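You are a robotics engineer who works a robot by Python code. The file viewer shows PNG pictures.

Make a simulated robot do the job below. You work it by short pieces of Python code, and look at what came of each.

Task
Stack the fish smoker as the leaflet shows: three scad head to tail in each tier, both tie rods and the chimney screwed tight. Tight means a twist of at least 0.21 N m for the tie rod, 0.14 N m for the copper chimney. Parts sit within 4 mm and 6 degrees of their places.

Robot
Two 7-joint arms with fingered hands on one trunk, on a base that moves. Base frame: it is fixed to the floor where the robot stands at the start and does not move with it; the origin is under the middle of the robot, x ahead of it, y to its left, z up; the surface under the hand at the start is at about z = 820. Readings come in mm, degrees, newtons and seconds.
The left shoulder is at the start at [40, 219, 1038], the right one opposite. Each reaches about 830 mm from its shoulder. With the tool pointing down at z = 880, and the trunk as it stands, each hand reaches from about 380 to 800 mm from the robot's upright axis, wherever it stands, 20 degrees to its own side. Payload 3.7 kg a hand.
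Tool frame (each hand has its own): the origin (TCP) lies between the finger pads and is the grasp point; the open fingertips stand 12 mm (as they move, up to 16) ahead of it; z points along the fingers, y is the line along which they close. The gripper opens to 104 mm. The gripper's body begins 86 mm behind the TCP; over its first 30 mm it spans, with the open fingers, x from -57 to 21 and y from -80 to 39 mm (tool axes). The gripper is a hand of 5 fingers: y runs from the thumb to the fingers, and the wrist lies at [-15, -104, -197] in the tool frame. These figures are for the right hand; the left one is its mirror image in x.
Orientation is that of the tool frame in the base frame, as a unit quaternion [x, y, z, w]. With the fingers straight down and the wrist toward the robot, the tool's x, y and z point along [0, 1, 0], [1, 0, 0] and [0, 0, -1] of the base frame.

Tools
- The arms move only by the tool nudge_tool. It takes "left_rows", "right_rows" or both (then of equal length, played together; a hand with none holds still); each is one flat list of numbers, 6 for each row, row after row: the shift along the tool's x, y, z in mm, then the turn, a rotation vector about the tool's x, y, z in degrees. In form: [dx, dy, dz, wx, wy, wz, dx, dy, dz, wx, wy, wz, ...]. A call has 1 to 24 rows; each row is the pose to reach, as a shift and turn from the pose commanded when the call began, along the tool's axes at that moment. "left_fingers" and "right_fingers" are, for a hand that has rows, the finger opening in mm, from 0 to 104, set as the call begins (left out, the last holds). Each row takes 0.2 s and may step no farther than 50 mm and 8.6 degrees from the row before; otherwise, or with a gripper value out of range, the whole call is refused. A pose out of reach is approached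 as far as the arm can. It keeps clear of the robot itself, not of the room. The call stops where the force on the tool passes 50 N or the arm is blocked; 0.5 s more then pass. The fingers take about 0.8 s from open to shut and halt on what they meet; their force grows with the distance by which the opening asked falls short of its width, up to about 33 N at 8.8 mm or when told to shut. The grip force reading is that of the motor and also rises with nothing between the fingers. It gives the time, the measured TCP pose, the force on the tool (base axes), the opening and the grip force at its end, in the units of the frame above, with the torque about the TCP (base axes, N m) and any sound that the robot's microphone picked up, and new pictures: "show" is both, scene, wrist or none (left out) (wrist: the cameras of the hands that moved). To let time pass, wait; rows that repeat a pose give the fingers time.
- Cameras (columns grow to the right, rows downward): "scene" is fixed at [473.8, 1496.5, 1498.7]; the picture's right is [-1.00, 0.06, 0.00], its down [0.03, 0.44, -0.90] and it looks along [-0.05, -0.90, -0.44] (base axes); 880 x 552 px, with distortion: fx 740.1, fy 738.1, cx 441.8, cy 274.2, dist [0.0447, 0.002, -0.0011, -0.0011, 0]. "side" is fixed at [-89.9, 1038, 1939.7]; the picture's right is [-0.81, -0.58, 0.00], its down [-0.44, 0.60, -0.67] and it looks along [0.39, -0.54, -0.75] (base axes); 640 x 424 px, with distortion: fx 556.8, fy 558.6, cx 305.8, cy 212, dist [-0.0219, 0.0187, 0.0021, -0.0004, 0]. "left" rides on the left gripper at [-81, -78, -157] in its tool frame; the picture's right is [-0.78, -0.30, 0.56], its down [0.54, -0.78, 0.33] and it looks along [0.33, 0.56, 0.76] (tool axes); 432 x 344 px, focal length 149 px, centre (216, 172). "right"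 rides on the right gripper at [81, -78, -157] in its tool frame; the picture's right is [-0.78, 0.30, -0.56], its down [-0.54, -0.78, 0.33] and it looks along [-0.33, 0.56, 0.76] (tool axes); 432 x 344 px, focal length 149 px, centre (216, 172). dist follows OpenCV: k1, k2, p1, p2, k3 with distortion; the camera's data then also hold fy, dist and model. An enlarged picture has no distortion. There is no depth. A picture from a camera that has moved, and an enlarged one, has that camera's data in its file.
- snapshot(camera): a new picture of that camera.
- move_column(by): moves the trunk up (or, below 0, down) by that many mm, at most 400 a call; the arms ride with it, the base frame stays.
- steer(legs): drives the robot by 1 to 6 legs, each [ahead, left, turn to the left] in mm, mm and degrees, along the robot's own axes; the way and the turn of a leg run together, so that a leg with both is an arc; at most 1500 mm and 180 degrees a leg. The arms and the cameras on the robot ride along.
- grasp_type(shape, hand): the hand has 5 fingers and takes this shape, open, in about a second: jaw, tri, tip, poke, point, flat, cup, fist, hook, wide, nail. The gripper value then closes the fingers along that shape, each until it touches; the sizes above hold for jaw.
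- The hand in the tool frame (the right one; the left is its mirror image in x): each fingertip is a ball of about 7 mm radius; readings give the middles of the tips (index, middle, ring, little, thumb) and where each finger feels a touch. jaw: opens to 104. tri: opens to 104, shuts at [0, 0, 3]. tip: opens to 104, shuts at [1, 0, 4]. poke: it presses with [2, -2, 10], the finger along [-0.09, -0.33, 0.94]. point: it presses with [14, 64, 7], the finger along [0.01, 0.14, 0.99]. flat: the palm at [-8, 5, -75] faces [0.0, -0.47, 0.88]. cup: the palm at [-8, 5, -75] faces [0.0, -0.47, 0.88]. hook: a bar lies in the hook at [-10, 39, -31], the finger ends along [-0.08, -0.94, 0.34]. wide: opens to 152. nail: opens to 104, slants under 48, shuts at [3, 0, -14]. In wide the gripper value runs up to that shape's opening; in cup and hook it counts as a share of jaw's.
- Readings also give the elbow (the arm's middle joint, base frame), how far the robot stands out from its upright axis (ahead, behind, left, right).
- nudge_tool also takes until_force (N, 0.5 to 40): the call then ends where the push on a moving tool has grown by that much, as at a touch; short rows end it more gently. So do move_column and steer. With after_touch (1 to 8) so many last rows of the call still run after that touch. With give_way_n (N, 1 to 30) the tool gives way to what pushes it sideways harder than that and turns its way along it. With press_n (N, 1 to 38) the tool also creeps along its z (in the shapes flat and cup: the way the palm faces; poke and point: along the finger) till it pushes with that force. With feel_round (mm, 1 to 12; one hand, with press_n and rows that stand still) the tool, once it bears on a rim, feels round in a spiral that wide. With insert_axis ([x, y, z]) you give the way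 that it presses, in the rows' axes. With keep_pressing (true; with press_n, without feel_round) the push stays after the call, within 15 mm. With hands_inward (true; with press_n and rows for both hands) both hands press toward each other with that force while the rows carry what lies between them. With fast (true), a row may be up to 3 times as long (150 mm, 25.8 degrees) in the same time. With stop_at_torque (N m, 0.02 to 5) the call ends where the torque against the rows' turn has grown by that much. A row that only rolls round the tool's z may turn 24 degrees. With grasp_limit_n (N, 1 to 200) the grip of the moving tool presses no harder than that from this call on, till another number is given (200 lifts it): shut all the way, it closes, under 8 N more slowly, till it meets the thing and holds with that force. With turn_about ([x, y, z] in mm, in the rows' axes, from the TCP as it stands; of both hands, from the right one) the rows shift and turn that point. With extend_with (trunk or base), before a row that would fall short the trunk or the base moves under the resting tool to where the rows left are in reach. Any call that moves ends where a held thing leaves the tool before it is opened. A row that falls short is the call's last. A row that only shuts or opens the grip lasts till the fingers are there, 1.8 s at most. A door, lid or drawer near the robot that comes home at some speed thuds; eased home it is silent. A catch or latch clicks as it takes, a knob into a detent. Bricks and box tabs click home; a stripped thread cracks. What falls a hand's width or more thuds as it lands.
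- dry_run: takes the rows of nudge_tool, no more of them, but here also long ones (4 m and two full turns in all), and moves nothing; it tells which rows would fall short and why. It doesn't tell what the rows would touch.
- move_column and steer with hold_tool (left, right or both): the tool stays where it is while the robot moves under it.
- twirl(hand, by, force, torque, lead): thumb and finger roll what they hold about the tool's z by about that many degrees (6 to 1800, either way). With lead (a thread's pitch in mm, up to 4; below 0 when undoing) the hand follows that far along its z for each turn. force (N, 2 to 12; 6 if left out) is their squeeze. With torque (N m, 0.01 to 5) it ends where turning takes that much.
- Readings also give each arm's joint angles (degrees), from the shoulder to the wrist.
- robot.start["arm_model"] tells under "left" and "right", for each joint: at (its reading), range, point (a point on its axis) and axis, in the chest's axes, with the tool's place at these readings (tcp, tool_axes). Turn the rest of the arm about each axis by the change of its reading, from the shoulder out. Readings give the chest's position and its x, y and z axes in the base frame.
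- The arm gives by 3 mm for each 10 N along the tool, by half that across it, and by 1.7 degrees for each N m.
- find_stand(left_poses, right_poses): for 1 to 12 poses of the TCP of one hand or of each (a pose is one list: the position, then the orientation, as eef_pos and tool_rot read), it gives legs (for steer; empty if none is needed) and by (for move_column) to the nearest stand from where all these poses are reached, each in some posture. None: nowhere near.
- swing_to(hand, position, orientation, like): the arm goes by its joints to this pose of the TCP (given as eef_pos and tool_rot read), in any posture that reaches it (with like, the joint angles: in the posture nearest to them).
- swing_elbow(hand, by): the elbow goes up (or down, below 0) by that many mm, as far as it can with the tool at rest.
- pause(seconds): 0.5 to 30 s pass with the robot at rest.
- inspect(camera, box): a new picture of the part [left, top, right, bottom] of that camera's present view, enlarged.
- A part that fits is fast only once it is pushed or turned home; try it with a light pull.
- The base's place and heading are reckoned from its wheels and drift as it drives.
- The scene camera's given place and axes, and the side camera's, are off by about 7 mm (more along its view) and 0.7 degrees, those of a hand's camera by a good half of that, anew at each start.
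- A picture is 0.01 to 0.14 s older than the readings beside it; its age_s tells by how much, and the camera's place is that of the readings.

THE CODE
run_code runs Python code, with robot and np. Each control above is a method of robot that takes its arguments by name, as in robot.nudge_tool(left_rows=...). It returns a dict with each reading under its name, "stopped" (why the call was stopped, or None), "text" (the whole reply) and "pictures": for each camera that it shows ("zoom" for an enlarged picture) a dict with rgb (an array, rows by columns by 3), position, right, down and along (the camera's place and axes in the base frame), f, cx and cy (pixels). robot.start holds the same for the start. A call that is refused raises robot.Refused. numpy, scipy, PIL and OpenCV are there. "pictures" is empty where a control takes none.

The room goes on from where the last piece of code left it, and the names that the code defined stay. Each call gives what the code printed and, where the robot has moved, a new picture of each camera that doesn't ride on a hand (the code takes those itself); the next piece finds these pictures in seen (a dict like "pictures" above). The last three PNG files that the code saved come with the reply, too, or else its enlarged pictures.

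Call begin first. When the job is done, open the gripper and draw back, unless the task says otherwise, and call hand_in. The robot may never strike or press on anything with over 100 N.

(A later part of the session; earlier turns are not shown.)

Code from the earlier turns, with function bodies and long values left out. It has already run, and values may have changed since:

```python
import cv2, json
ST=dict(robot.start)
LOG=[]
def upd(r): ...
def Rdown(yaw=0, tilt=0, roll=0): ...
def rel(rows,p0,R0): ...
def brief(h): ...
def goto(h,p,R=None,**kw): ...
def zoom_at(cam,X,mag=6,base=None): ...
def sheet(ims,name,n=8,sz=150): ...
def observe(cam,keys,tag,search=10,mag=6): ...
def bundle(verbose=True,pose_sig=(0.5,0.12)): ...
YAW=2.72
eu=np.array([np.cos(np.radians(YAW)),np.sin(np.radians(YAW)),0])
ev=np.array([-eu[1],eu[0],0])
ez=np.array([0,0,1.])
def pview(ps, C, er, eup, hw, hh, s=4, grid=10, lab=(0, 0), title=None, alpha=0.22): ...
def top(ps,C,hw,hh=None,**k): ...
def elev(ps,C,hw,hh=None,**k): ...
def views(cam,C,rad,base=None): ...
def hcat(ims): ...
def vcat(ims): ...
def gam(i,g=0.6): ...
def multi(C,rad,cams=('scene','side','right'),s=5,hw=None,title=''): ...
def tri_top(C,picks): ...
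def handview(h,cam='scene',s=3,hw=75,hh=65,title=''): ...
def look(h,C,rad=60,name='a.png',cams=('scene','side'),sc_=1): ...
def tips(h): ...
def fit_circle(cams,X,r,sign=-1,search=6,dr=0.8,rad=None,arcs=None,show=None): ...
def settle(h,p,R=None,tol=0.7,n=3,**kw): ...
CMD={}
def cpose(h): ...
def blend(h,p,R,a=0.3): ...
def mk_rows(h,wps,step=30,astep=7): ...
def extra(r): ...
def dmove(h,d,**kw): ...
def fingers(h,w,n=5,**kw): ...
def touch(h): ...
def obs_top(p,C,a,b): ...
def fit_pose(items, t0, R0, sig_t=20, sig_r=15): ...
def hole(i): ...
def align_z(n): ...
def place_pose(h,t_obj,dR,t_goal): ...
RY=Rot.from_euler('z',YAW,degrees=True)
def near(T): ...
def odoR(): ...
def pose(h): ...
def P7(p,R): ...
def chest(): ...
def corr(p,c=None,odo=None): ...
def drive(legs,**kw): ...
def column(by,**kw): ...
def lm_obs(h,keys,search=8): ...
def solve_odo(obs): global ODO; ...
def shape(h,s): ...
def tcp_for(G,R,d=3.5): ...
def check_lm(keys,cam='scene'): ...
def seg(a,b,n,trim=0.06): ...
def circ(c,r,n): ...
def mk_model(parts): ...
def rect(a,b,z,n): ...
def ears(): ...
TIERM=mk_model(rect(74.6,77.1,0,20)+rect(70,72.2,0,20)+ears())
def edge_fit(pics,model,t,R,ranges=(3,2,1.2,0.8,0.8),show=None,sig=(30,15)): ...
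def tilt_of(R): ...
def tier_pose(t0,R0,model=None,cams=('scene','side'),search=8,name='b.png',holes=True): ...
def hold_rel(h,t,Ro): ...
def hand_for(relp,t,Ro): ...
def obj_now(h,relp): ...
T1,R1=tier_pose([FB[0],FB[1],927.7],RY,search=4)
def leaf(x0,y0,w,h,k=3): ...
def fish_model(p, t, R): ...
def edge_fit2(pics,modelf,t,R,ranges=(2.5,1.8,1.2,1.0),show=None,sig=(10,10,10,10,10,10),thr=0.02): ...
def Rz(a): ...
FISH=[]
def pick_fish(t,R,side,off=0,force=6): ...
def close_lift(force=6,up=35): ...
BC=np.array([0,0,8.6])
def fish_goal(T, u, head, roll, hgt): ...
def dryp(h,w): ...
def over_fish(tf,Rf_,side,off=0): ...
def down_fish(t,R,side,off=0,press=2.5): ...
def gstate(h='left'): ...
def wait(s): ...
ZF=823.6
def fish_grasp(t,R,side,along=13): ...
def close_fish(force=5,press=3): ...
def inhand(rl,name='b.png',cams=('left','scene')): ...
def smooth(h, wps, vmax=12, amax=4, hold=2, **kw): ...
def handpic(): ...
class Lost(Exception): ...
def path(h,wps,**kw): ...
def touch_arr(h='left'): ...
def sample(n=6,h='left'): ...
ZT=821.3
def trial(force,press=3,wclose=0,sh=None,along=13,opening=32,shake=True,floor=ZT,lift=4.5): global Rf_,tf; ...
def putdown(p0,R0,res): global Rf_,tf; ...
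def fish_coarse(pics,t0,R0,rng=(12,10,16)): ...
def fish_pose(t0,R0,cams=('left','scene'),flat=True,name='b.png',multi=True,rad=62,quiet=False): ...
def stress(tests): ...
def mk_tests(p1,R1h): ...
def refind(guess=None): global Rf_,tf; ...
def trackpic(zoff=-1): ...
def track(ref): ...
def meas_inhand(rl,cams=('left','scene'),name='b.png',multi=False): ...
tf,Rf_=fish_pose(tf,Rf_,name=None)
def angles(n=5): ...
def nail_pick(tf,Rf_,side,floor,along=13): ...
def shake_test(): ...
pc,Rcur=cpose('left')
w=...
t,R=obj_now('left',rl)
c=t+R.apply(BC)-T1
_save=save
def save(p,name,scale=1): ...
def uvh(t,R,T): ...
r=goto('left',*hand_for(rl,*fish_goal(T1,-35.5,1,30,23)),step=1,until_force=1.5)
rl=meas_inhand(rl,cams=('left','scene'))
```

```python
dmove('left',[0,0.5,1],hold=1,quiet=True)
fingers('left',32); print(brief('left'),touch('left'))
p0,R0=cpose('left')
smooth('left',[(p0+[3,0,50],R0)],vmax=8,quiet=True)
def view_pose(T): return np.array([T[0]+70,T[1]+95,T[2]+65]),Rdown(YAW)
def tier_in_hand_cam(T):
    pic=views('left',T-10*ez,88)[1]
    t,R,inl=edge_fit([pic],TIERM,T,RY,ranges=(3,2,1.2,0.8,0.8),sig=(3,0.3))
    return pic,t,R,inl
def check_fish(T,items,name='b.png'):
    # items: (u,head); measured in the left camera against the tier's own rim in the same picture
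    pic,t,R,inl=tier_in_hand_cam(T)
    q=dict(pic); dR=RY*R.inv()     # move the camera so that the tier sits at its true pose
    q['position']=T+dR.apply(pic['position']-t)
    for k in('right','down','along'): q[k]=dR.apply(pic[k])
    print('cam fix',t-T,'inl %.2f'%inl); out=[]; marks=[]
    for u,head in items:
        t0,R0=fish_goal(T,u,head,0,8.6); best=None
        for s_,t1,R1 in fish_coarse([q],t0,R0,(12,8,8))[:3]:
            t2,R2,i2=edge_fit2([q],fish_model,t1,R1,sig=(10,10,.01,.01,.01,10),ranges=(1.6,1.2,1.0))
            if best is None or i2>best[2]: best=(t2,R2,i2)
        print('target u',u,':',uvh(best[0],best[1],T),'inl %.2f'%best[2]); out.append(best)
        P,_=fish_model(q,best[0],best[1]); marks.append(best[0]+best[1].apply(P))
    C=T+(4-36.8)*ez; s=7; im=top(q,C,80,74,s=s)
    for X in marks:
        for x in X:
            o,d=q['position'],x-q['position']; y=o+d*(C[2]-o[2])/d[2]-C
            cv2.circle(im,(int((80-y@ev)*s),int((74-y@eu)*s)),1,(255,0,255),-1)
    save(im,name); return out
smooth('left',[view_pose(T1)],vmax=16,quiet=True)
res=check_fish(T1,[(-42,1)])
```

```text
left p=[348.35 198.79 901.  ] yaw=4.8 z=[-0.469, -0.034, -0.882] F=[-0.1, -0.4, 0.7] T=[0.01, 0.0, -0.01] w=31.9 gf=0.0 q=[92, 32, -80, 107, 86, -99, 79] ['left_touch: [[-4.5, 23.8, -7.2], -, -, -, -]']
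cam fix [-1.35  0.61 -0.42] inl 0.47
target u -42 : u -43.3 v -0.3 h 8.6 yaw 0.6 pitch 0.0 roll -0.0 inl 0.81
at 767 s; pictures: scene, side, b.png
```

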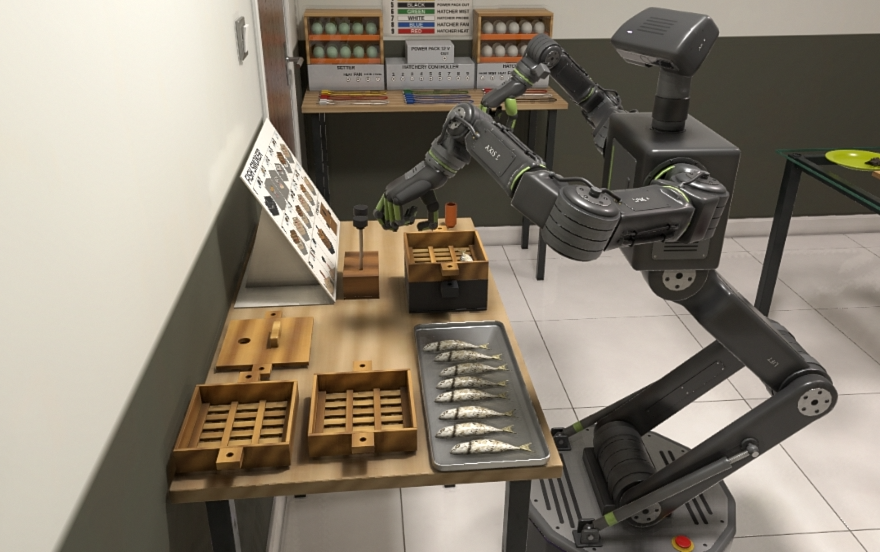

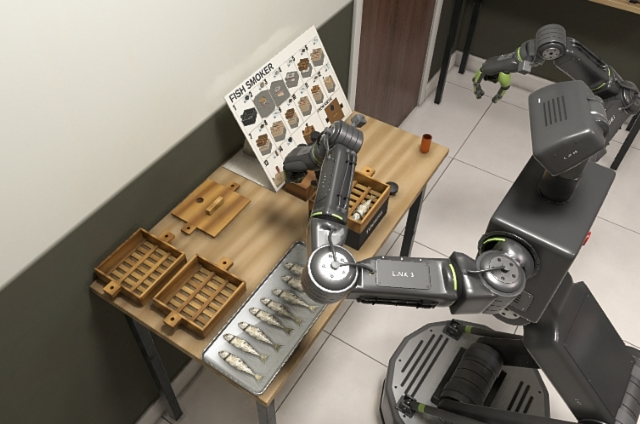

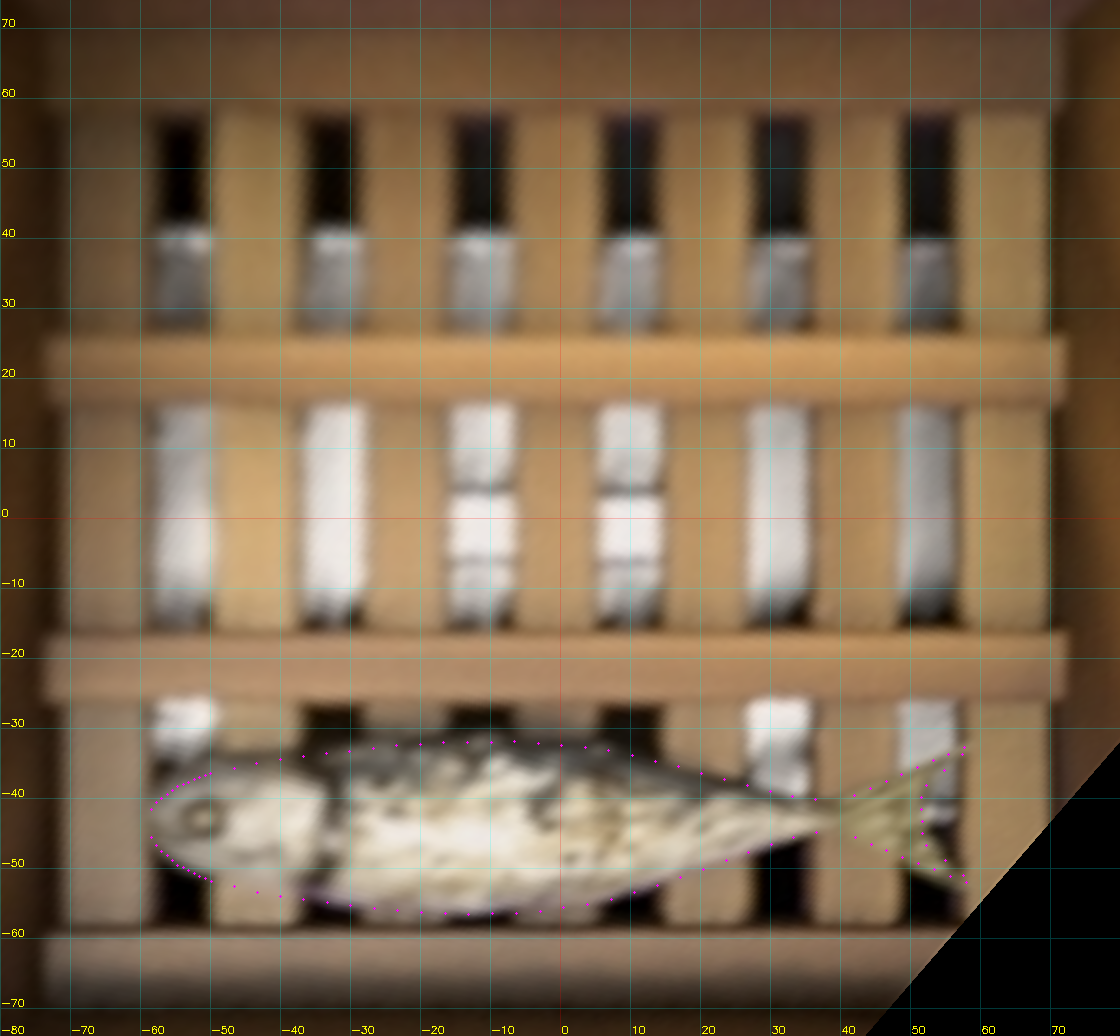

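```python
def view_pose(T): return np.array([T[0]+55,T[1]+88,T[2]+68]),Rdown(YAW)
smooth('left',[([450,400,980],Rdown(-30)),([440,400,930],Rdown(YAW-90))],vmax=22,amax=7,quiet=True)
shape('left','tip'); fingers('left',31)
FISH=[(np.array([c[0],c[1],ZF]),R) for c,R in FISH]
for i in (1,2,3):
    FISH[i]=fish_pose(*FISH[i],multi=True,name=None)
def slide(i,side,target,push=0,nb=None):
    tf,Rf_=FISH[i]; pg,Rh=fish_grasp(tf,Rf_,side); pg[2]=ZF+12.4
    smooth('left',[(pg+[0,0,40],Rh),(pg+[0,0,24],Rh)],vmax=14,amax=6,quiet=True)
    t,R=fish_pose(tf,Rf_,cams=('left',),name=None); pg,Rh=fish_grasp(t,R,side); pg[2]=ZF+12.4; CMD.pop('left',None)
    if np.linalg.norm(t-tf)>5: raise Lost('fish not where expected')
    dlt=t-tf
    # the finger on the neighbour's side passes 0.5 mm from this fish
    sgn=1 if nb is None or FISH[nb][0][1]>tf[1] else -1
    if nb is not None: pg=pg-sgn*R.apply([0,3.2,0])
    goto('left',pg+[0,0,14],Rh,step=6,quiet=True); r=goto('left',pg+[0,0,-3],Rh,step=1.5,until_force=2.2,quiet=True); print('down',pose('left')[0],gstate())
    if pose('left')[0][2]>pg[2]+3: raise Lost('finger rests on something')
    dmove('left',[0,0,0.8],quiet=True)
    if push:
        dmove('left',[0,sgn*push,0],step=2,quiet=True); dmove('left',[0,-sgn*push,0],step=3,quiet=True)
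    fingers('left',18,n=6,grasp_limit_n=2.5); print(gstate())
    p0,R0=cpose('left'); pt,Rt=fish_grasp(np.array(target,float),Rz(YAW),side); pt[2]=p0[2]; pt[:2]+=dlt[:2]
    try: smooth('left',[(pt,Rt)],vmax=6,amax=2,quiet=True)
    finally: fingers('left',33)
    p0,R0=cpose('left'); goto('left',p0+[0,0,38],R0,step=10,quiet=True)
    FISH[i]=fish_pose(np.array([target[0],target[1],ZF]),Rz(YAW),multi=2)
slide(1,-1,[372,371,ZF],push=10,nb=2)
for i in (2,3): FISH[i]=fish_pose(*FISH[i],multi=2,name=None)
save(top(views('left',[372,400,827],90),[372,400,827],100,85,s=5),'a.png')
```

```text
fish [382.07 396.15 823.6 ] yaw,pitch,roll [ 4.12  0.   -0.  ] inl 0.94
fish [363.66 430.32 823.6 ] yaw,pitch,roll [ 2.61 -0.   -0.  ] inl 0.91
fish [357.33 469.62 823.6 ] yaw,pitch,roll [ 9.57 -0.   -0.  ] inl 0.90
fish [381.21 395.81 823.6 ] yaw,pitch,roll [ 3.69  0.   -0.  ] inl 0.80
  > stopped in row 11 (left hand): the force on the tool changed by as much as was asked; the commanded pose now lies on the row's line, as far along as the tool got
STOPPED: stopped in row 11 (left hand): the force on the tool changed by as much as was asked; the commanded pose now lies on the row's line, as far along as the tool got
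down [394.18 392.96 836.3 ] t=780.2 w=32.0 gf=0.2 [-0.5, 22.7, 3.9] [-0.5, -23.0, 3.0] []
t=785.7 w=21.3 gf=2.4 [-0.4, 16.9, 3.9] [0.3, -17.9, 3.6] ['left_touch: [[0.2, 12.2, 5.9], -, -, -, [-0.1, -11.5, 5.5]]']
fish [371.67 371.29 823.6 ] yaw,pitch,roll [ 1.66  0.   -0.  ] inl 0.86
fish [361.54 439.09 823.6 ] yaw,pitch,roll [11.23 -0.   -0.  ] inl 0.84
fish [357.11 469.03 823.6 ] yaw,pitch,roll [ 9.62 -0.   -0.  ] inl 0.84
at 791 s; pictures: scene, side, b.png, a.png
```

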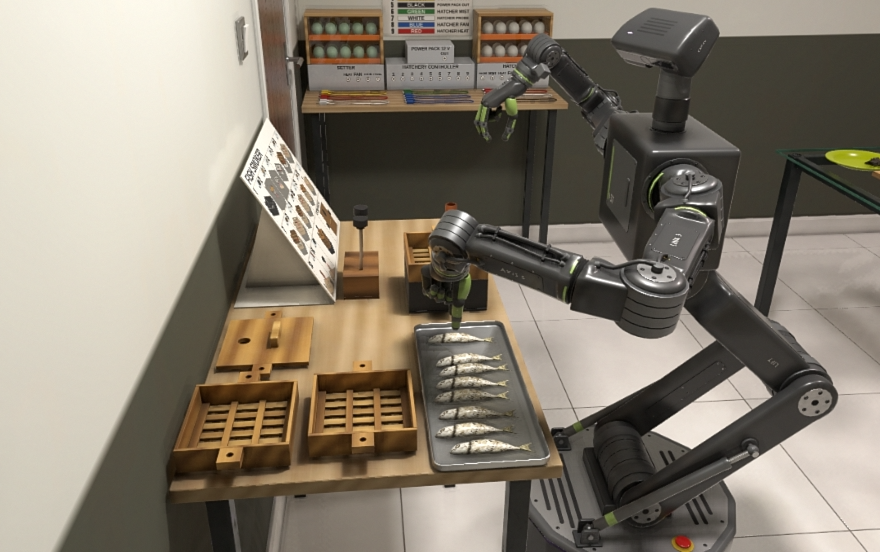

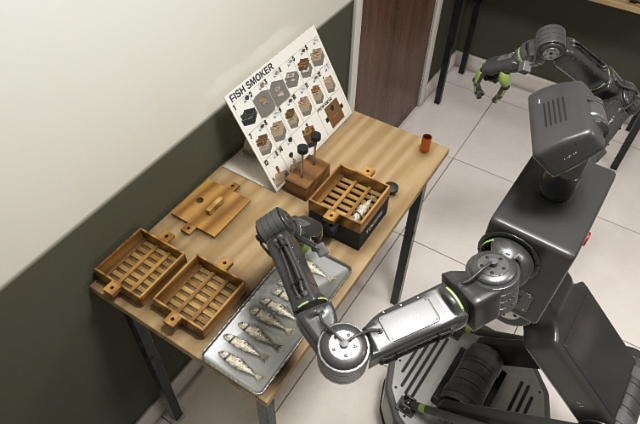

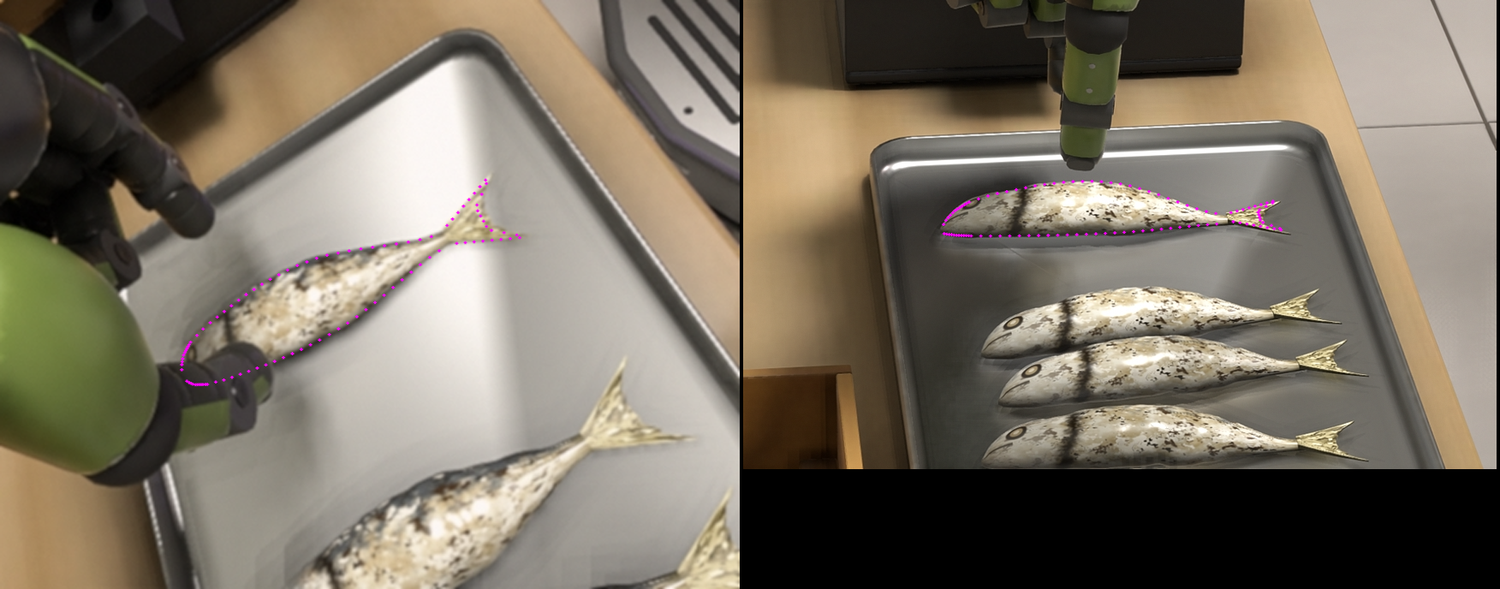

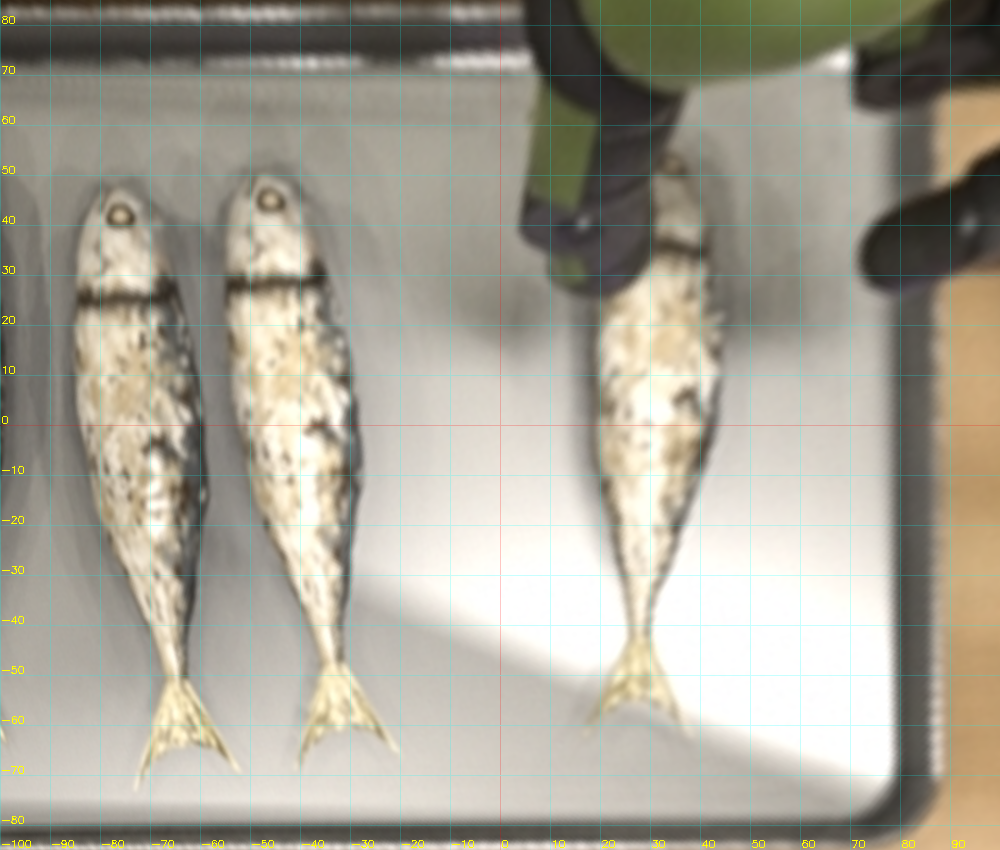

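```python
shape('left','nail'); fingers('left',33)
a,rl=nail_pick(*FISH[1],-1,ZF)
shake_test()
rl=meas_inhand(rl)
```

```text
fish [369.38 370.36 823.6 ] yaw,pitch,roll [ 1.19  0.   -0.  ] inl 0.88
  > stopped in row 11 (left hand): the force on the tool changed by as much as was asked; the commanded pose now lies on the row's line, as far along as the tool got
STOPPED: stopped in row 11 (left hand): the force on the tool changed by as much as was asked; the commanded pose now lies on the row's line, as far along as the tool got
left p=[384.17 369.77 817.9 ] yaw=-88.7 z=[0.006, 0.0, -1.0] F=[-0.5, -0.6, 3.3] T=[-0.02, -0.01, -0.01] w=33.1 gf=0.0 q=[72, 63, -74, 96, 114, -71, -63]
t=800.5 w=33.1 gf=0.0 [-2.0, 24.6, -13.5] [-2.6, -24.0, -15.1] ['left_touch: [[-4.9, 20.1, -5.6], -, -, -, -]']
left p=[383.97 369.47 816.4 ] yaw=-88.8 z=[0.004, 0.0, -1.0] F=[0.1, -0.7, 1.5] T=[0.0, -0.03, -0.03] w=20.3 gf=4.9 q=[71, 63, -74, 95, 114, -71, -63] t=803.3 w=20.3 gf=4.9 [-2.7, 17.9, -14.3] [-2.1, -18.4, -16.0] ['left_touch: [[-3.8, 13.0, -12.3], -, -, -, [-2.1, -12.1, -14.9]]']
contact angles [21.4  10.83] span 24.0 w 19.8 gf 4.7
contact angles [25.04 -4.12] span 25.1 w 19.3 gf 4.9
fish [372.15 370.45 827.69] yaw,pitch,roll [-1.04 -0.42  2.24] inl 0.66
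 in hand [-11.75  -0.83  -5.23] [ 2.19 -0.19 -2.14]
at 811 s; pictures: scene, side, c.png, b.png
```

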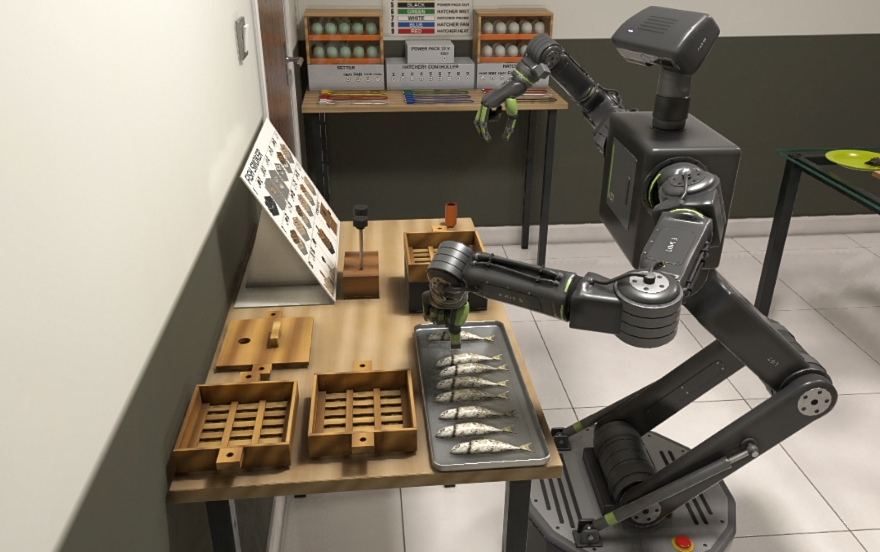

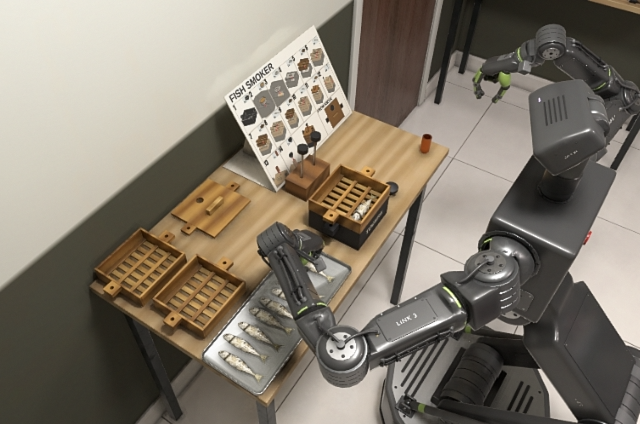

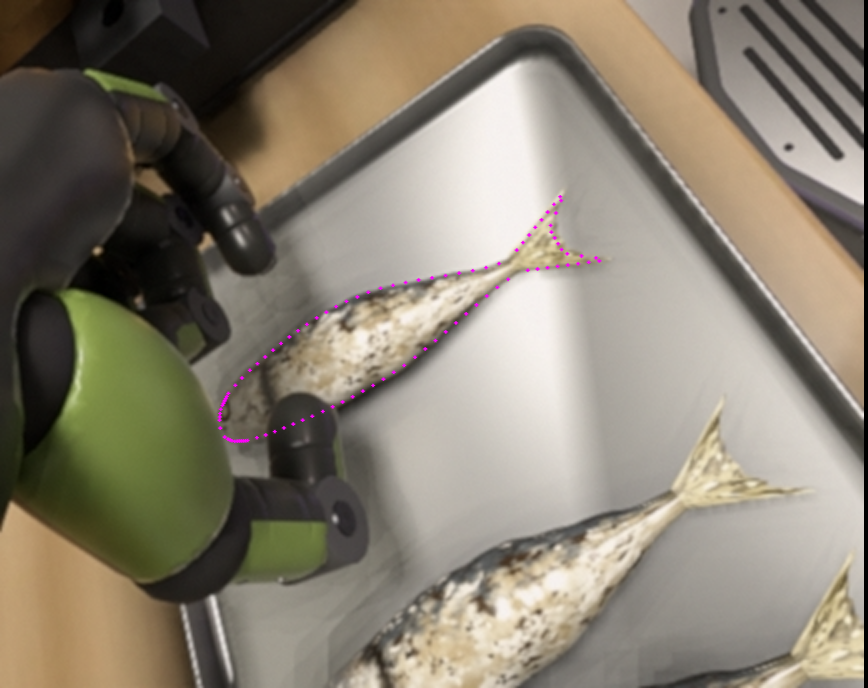

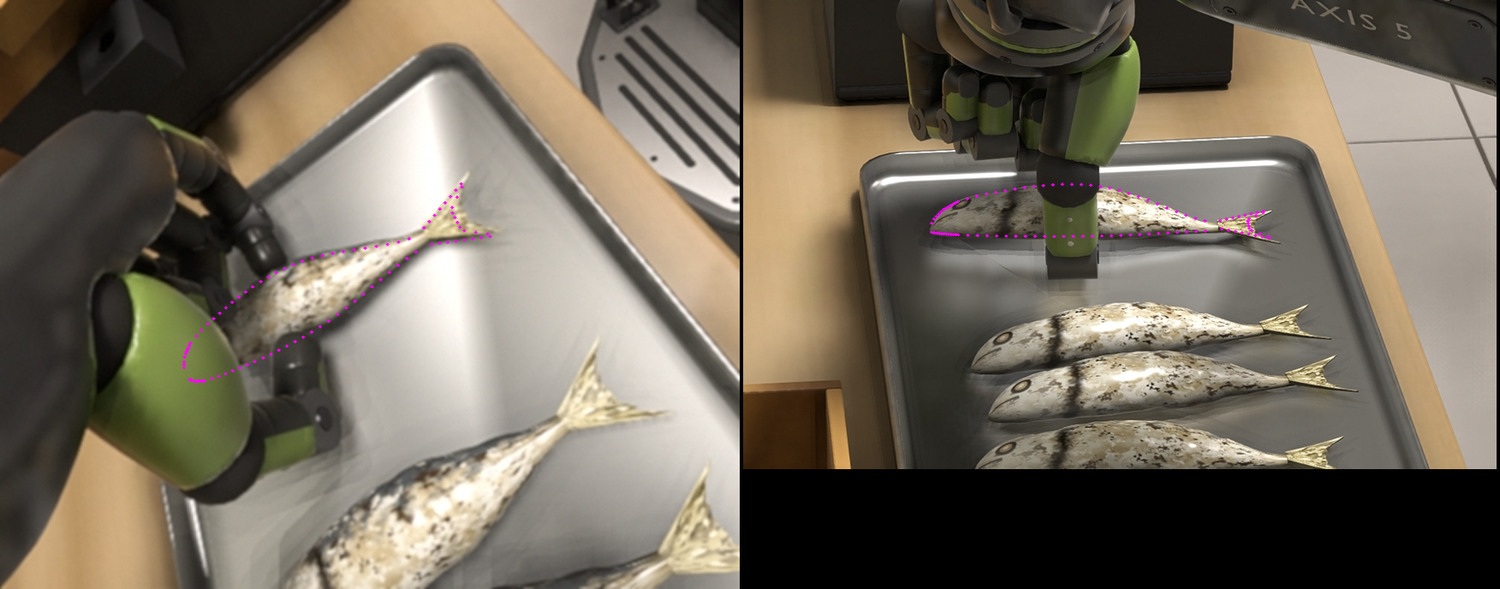

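```python
import inspect as _ins
print(pose('left'))
print(rl)
```

```text
(array([383.77, 370.37, 822.7 ]), Rotation.from_matrix(array([[ 1.  ,  0.01,  0.  ],
                            [ 0.01, -1.  ,  0.  ],
                            [ 0.  , -0.  , -1.  ]])))
(array([-11.75,  -0.83,  -5.23]), Rotation.from_matrix(array([[ 1.  ,  0.04, -0.  ],
                            [ 0.04, -1.  ,  0.04],
                            [-0.  , -0.04, -1.  ]])))
at 811 s; pictures: none, as the robot has not moved
```

```python
p0,R0=cpose('left')
rl=(np.array([-13.5,-0.7,-6.0]),rl[1])
w=[(p0+[0,0,25],R0),(np.array([430,372,900.]),R0),(np.array([445,365,962.]),Rdown(-70)),(np.array([440,300,975.]),Rdown(-30)),(np.array([430,230,982.]),Rdown(YAW)),hand_for(rl,*fish_goal(T1,25,1,-15,80)),hand_for(rl,*fish_goal(T1,33,1,-30,52)),hand_for(rl,*fish_goal(T1,35.5,1,-30,26))]
for p,R in w: print(p,R.as_matrix()[:,2])
print(dryp('left',w))
print(robot.dry_run(left_rows=rel(w,p0,R0))['text'])
```

```text
[383.94 369.85 847.52] [ 0.  0. -1.]
[430. 372. 900.] [ 0.  0. -1.]
[445. 365. 962.] [ 0.  0. -1.]
[440. 300. 975.] [ 0.  0. -1.]
[430. 230. 982.] [ 0.  0. -1.]
[421.08 199.04 956.79] [ 0.3   0.01 -0.96]
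[432.55 199.59 930.35] [ 0.53  0.02 -0.85]
[435.04 199.71 904.35] [ 0.53  0.02 -0.85]
every row is in reach
every row is in reach
left fingertips at the last pose, as now bent (base frame): [[443.0, 196.0, 924.0], [404.0, 205.0, 949.0], [397.0, 221.0, 955.0], [392.0, 232.0, 958.0], [413.0, 194.0, 905.0]]
at 811 s; pictures: scene, side
```

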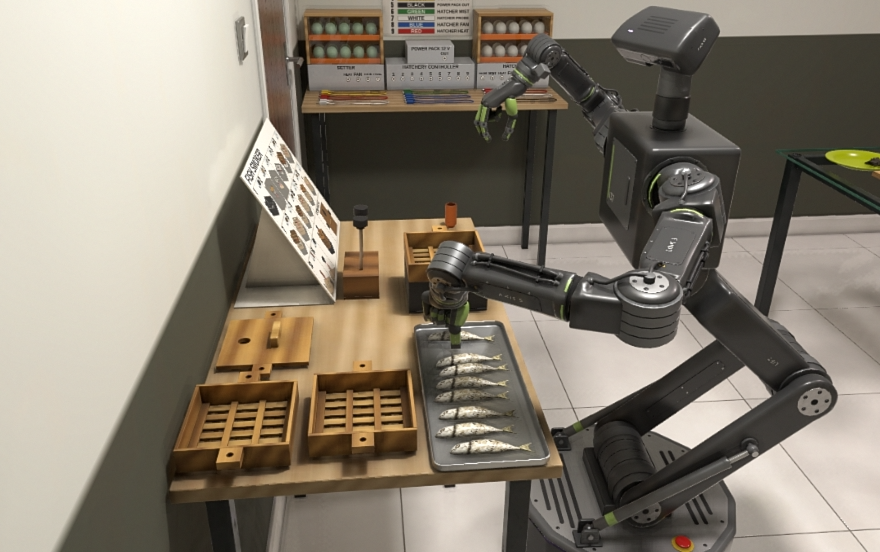

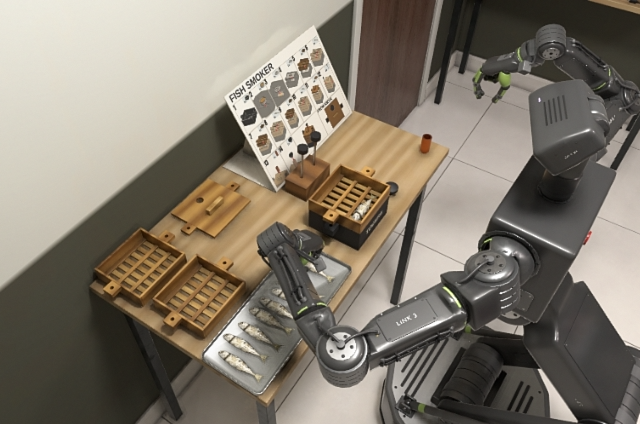

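```python
smooth('left',w[:-1],vmax=16,amax=4)
print(gstate())
rl=meas_inhand(rl,cams=('left','scene','side'))
print(uvh(*obj_now('left',rl),T1))
```

```text
left p=[432.35 200.33 930.3 ] yaw=5.4 z=[0.531, 0.018, -0.847] F=[-0.3, -0.4, -0.2] T=[0.03, 0.01, 0.02] w=19.6 gf=4.5 q=[95, 33, -100, 131, 21, -98, 103]
t=820.6 w=19.6 gf=4.5 [-2.6, 16.0, -13.8] [-2.2, -18.1, -14.9] ['left_touch: [[-3.3, 10.3, -13.2], -, -, -, [-0.4, -12.8, -14.4]]']
fish [430.1  186.39 934.9 ] yaw,pitch,roll [ 89.25   1.19 -28.93] inl 0.65
 in hand [-13.3   -0.63  -5.42] [ 3.32  2.51 -4.55]
u 33.5 v 0.8 h 51.6 yaw -3.5 pitch 1.2 roll -28.9
at 821 s; pictures: scene, side, b.png
```

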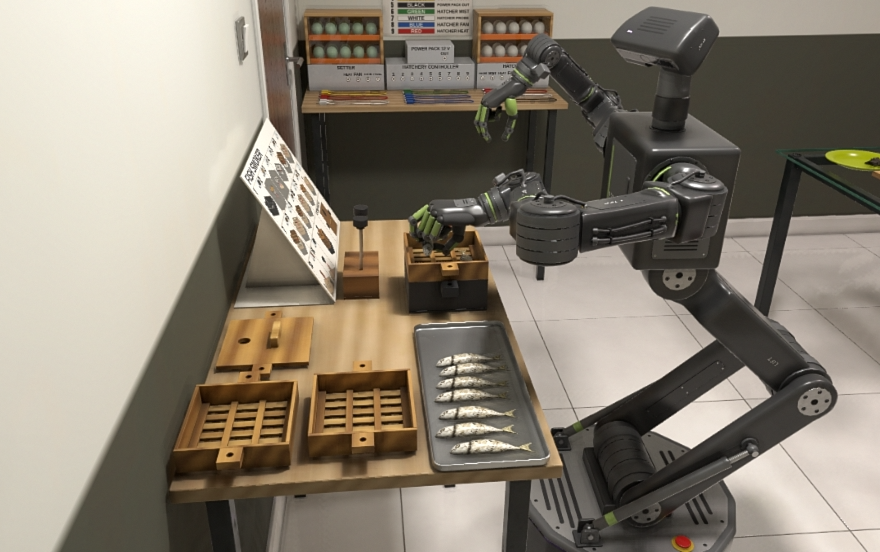

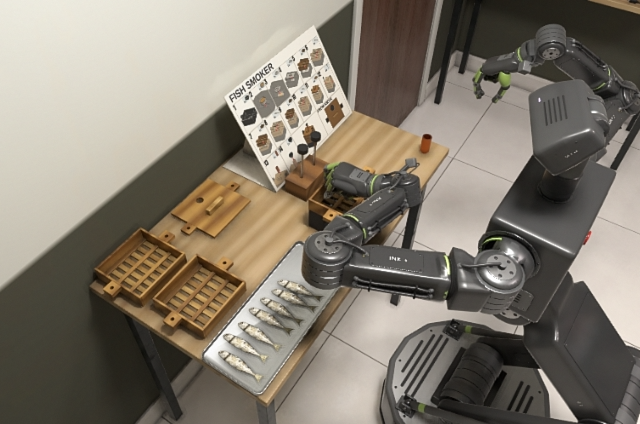

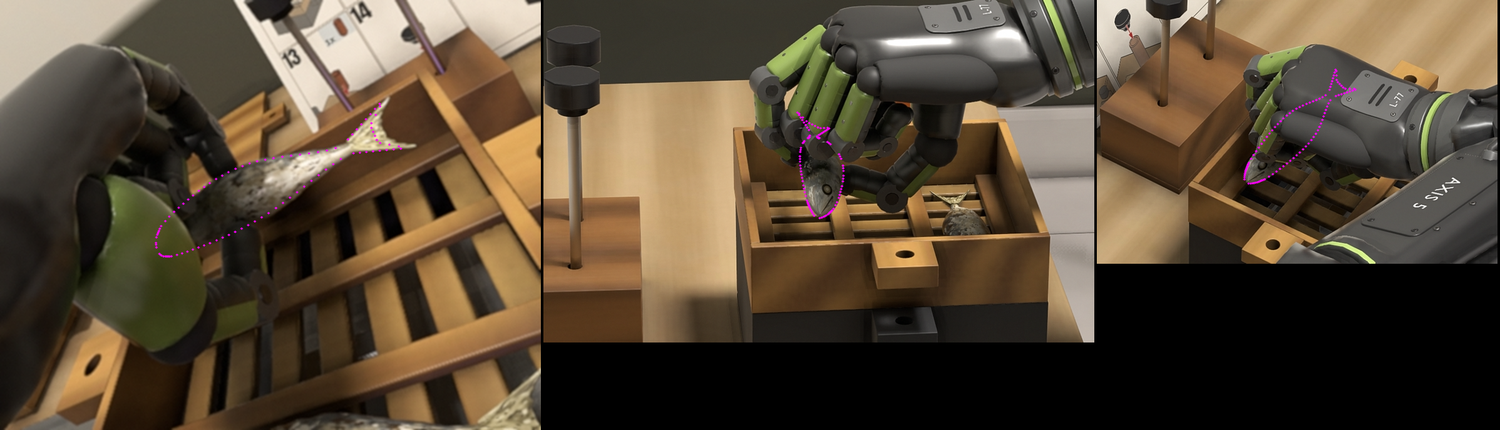

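```python
goto('left',*hand_for(rl,*fish_goal(T1,35.5,1,-30,50)),step=4,astep=2,quiet=True)
r=goto('left',*hand_for(rl,*fish_goal(T1,35.5,1,-30,38)),step=3,until_force=2.5)
C=T1+13*ev+ez*0
im=elev(views('scene',C,80),C,85,60,s=6)
save(im,'a.png'); print(gstate())
```

```text
left p=[433.25 201.13 917.6 ] yaw=7.9 z=[0.54, 0.071, -0.839] F=[-0.1, -0.2, 0.0] T=[0.01, 0.01, 0.01] w=19.6 gf=4.8 q=[94, 29, -102, 129, 20, -102, 106]
t=822.6 w=19.6 gf=4.8 [-2.6, 16.0, -13.8] [-2.2, -18.1, -14.9] ['left_touch: [[-3.2, 11.3, -13.1], -, -, -, [-0.7, -13.2, -13.3]]']
at 823 s; pictures: scene, side, a.png
```

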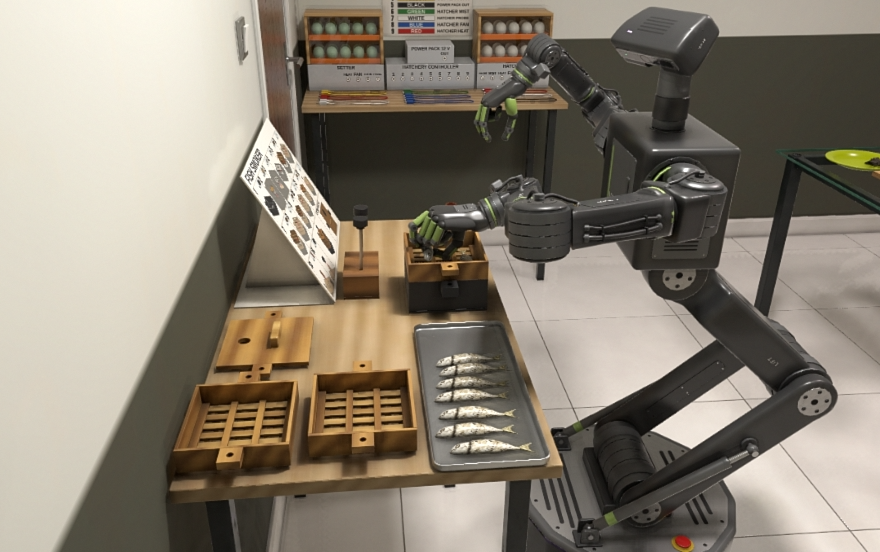

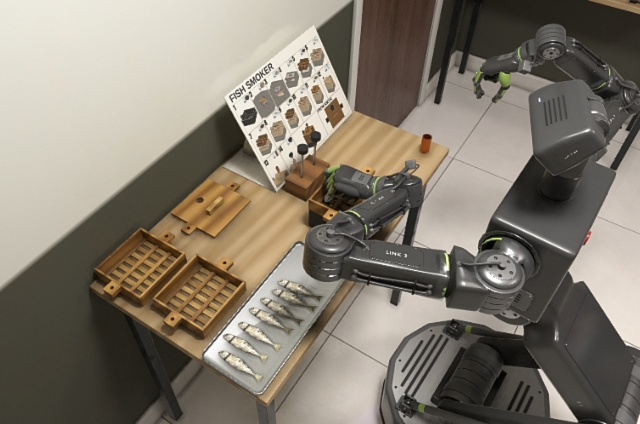

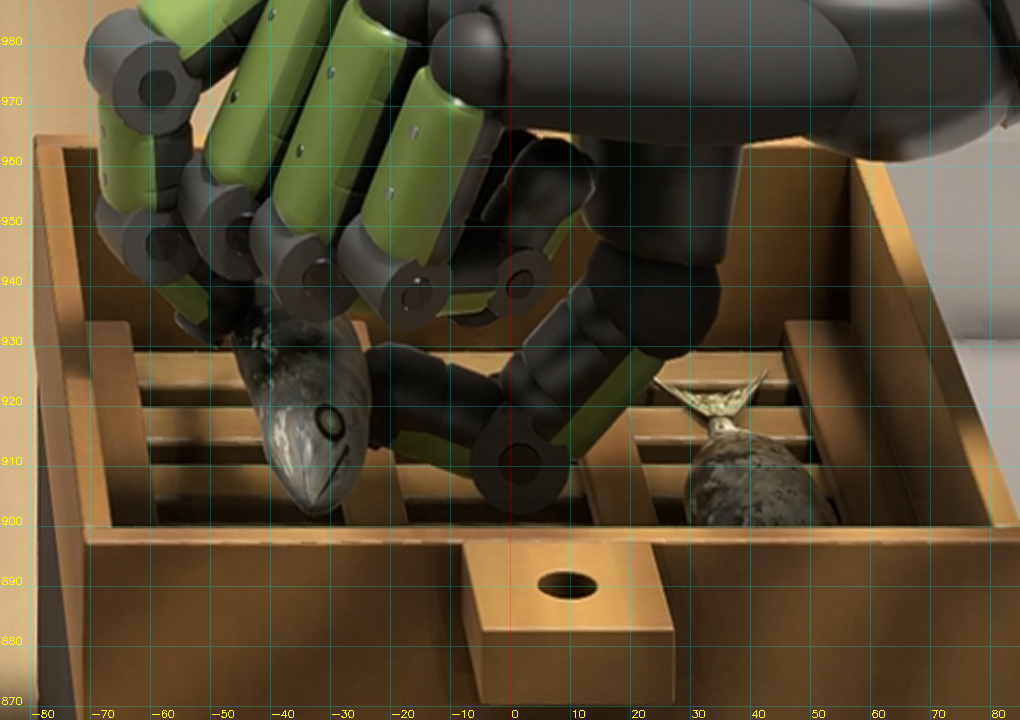

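```python
r=goto('left',*hand_for(rl,*fish_goal(T1,35.5,1,-30,25)),step=1.5,until_force=2.0)
if r['stopped']: dmove('left',[0,0,3.5],quiet=True)
print(uvh(*obj_now('left',rl),T1),gstate())
ims=[elev(views('scene',C,80),C,85,60,s=4)]
fingers('left',32,n=6); print(brief('left'))
ims.append(elev(views('scene',C,80),C,85,60,s=4))
save(hcat(ims),'a.png')
dmove('left',[-6,0,50],step=10,until_force=4)
smooth('left',[view_pose(T1)],vmax=20,amax=6,quiet=True)
o=check_fish(T1,[(-42,1),(42,1)])
```

```text
left p=[434.25 200.13 903.1 ] yaw=7.7 z=[0.548, 0.07, -0.834] F=[-0.3, 0.0, 0.3] T=[-0.02, -0.01, 0.0] w=19.6 gf=4.7 q=[92, 29, -104, 128, 17, -102, 107]
u 35.6 v 0.1 h 24.7 yaw -0.1 pitch -0.0 roll -30.1 t=824.9 w=19.6 gf=4.7 [-2.6, 16.0, -13.8] [-1.4, -18.3, -15.0] ['left_touch: [[-3.1, 11.3, -13.3], -, -, -, [-1.0, -14.0, -14.5]]']
left p=[434.55 199.93 906.2 ] yaw=7.9 z=[0.543, 0.068, -0.837] F=[3.2, -0.2, 5.2] T=[-0.05, 0.26, -0.05] w=36.6 gf=0.1 q=[93, 29, -103, 128, 17, -102, 107]
left p=[428.45 199.54 952.4 ] yaw=7.7 z=[0.548, 0.07, -0.834] F=[1.6, 1.4, -0.1] T=[0.02, -0.02, -0.01] w=32.8 gf=0.0 q=[97, 30, -98, 130, 24, -104, 104]
cam fix [-2.25 -0.1   0.04] inl 0.60
target u -42 : u -41.9 v -0.4 h 8.6 yaw 1.4 pitch -0.0 roll -0.0 inl 0.80
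target u 42 : u 45.2 v 1.3 h 8.6 yaw -1.1 pitch 0.0 roll -0.0 inl 0.78
at 832 s; pictures: scene, side, a.png, b.png
```

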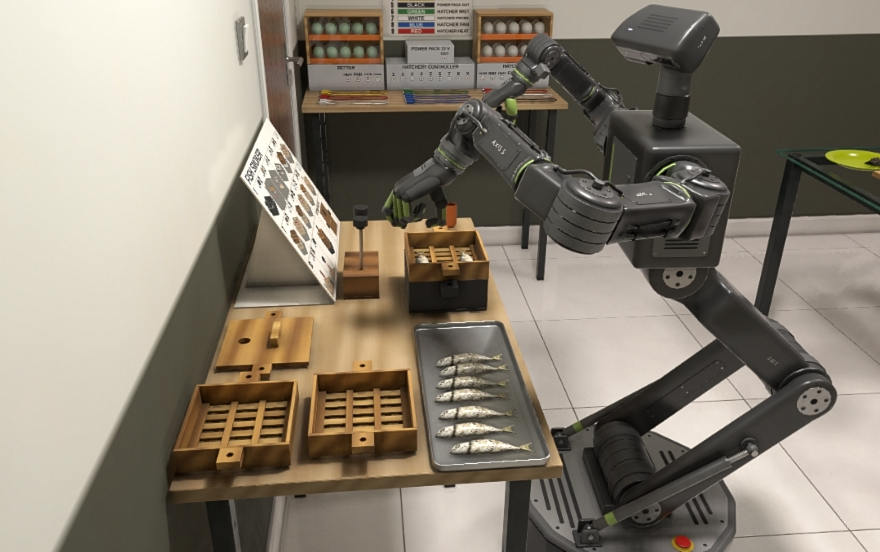

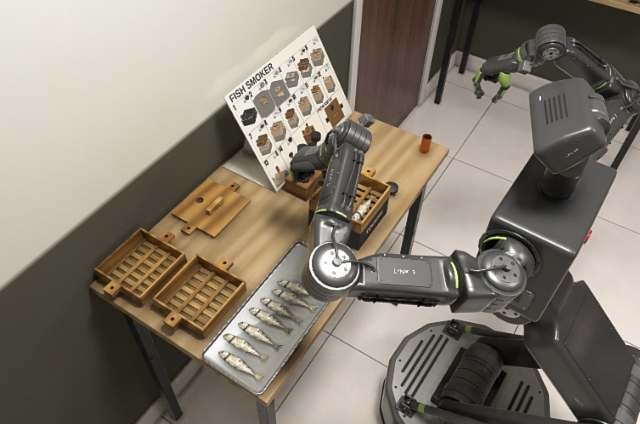

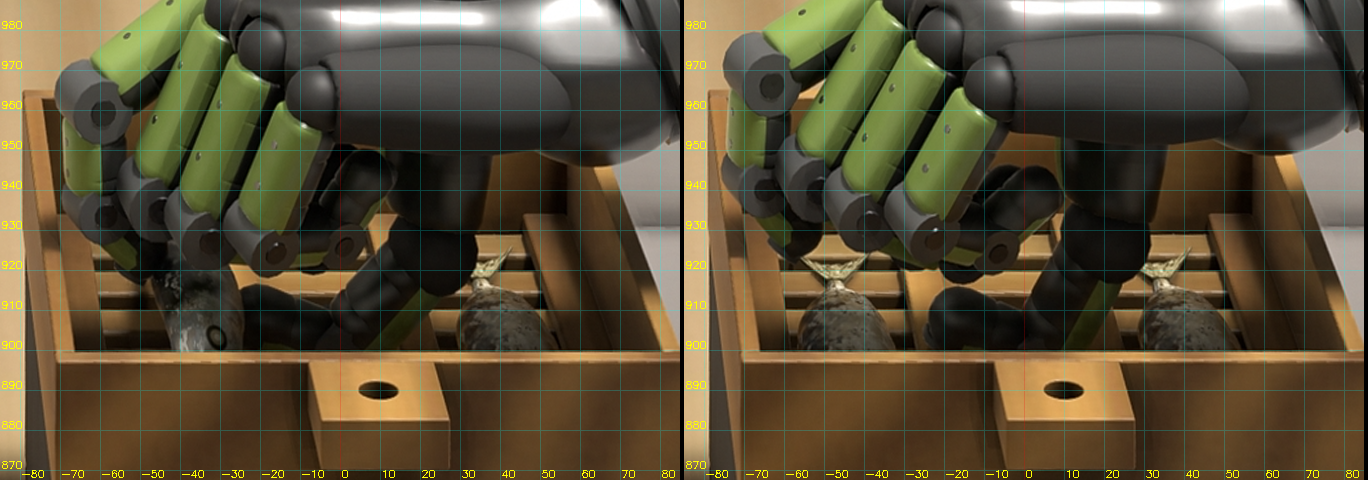

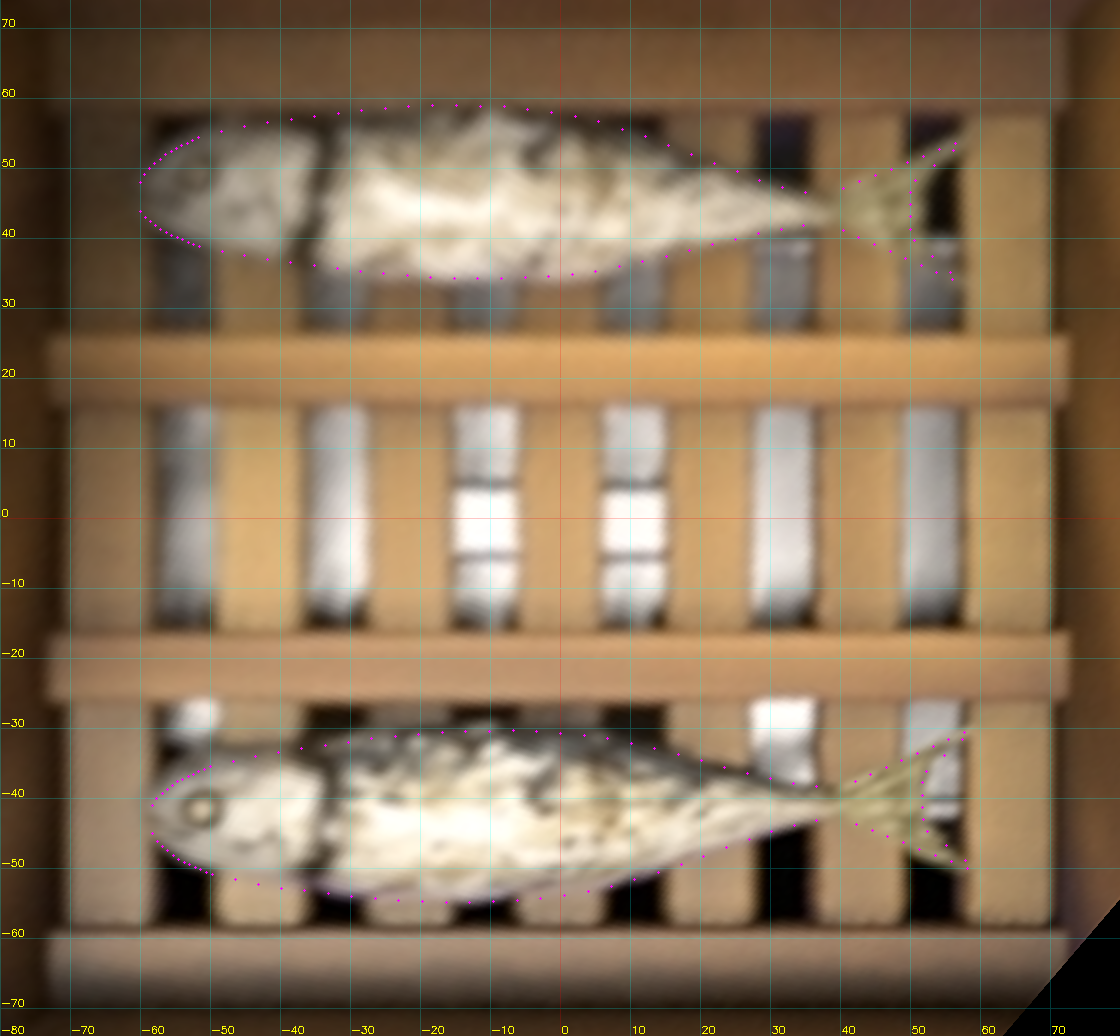

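```python
shape('left','poke'); print(gstate(), ST['left_fingertips'])
Rp=Rdown(YAW,-25)
def poke_tcp(ball,R):  # TCP for the index ball centre
    return np.array(ball,float)-R.apply(np.array(ST['left_fingertips'][0],float))
B=T1+60*eu+12*ev+(50-36.8)*ez
print(dryp('left',[(poke_tcp(B+[0,0,25],Rp),Rp),(poke_tcp(B,Rp),Rp),(poke_tcp(B-[0,0,37],Rp),Rp)]))
smooth('left',[(poke_tcp(B+[0,0,35],Rp),Rp),(poke_tcp(B,Rp),Rp)],vmax=16,amax=6)
print(tips('left')-T1)
C=T1+13*ev
save(elev(views('scene',C+[0,0,20],80),C+[0,0,20],85,70,s=6),'a.png')
```

```text
t=833.5 w=0.0 gf=0.0 [-1.7, 6.9, 5.2] [-10.2, -0.3, -37.6] [] [[-1.7, 6.9, 5.2], [9.5, -4.1, -45.1], [25.5, -6.7, -52.5], [37.8, -8.8, -55.9], [-10.2, -0.3, -37.6]]
every row is in reach
left p=[444.35 199.13 943.  ] yaw=2.9 z=[0.422, 0.025, -0.906] F=[0.8, -0.9, 1.6] T=[-0.02, 0.01, -0.03] w=0.0 gf=0.1 q=[97, 34, -94, 126, 33, -92, 95]
[[53.36 13.14 13.43]
 [28.42 22.33 56.36]
 [21.47 38.37 62.16]
 [15.88 50.19 66.94]
 [32.    7.61 50.78]]
at 836 s; pictures: scene, side, a.png
```

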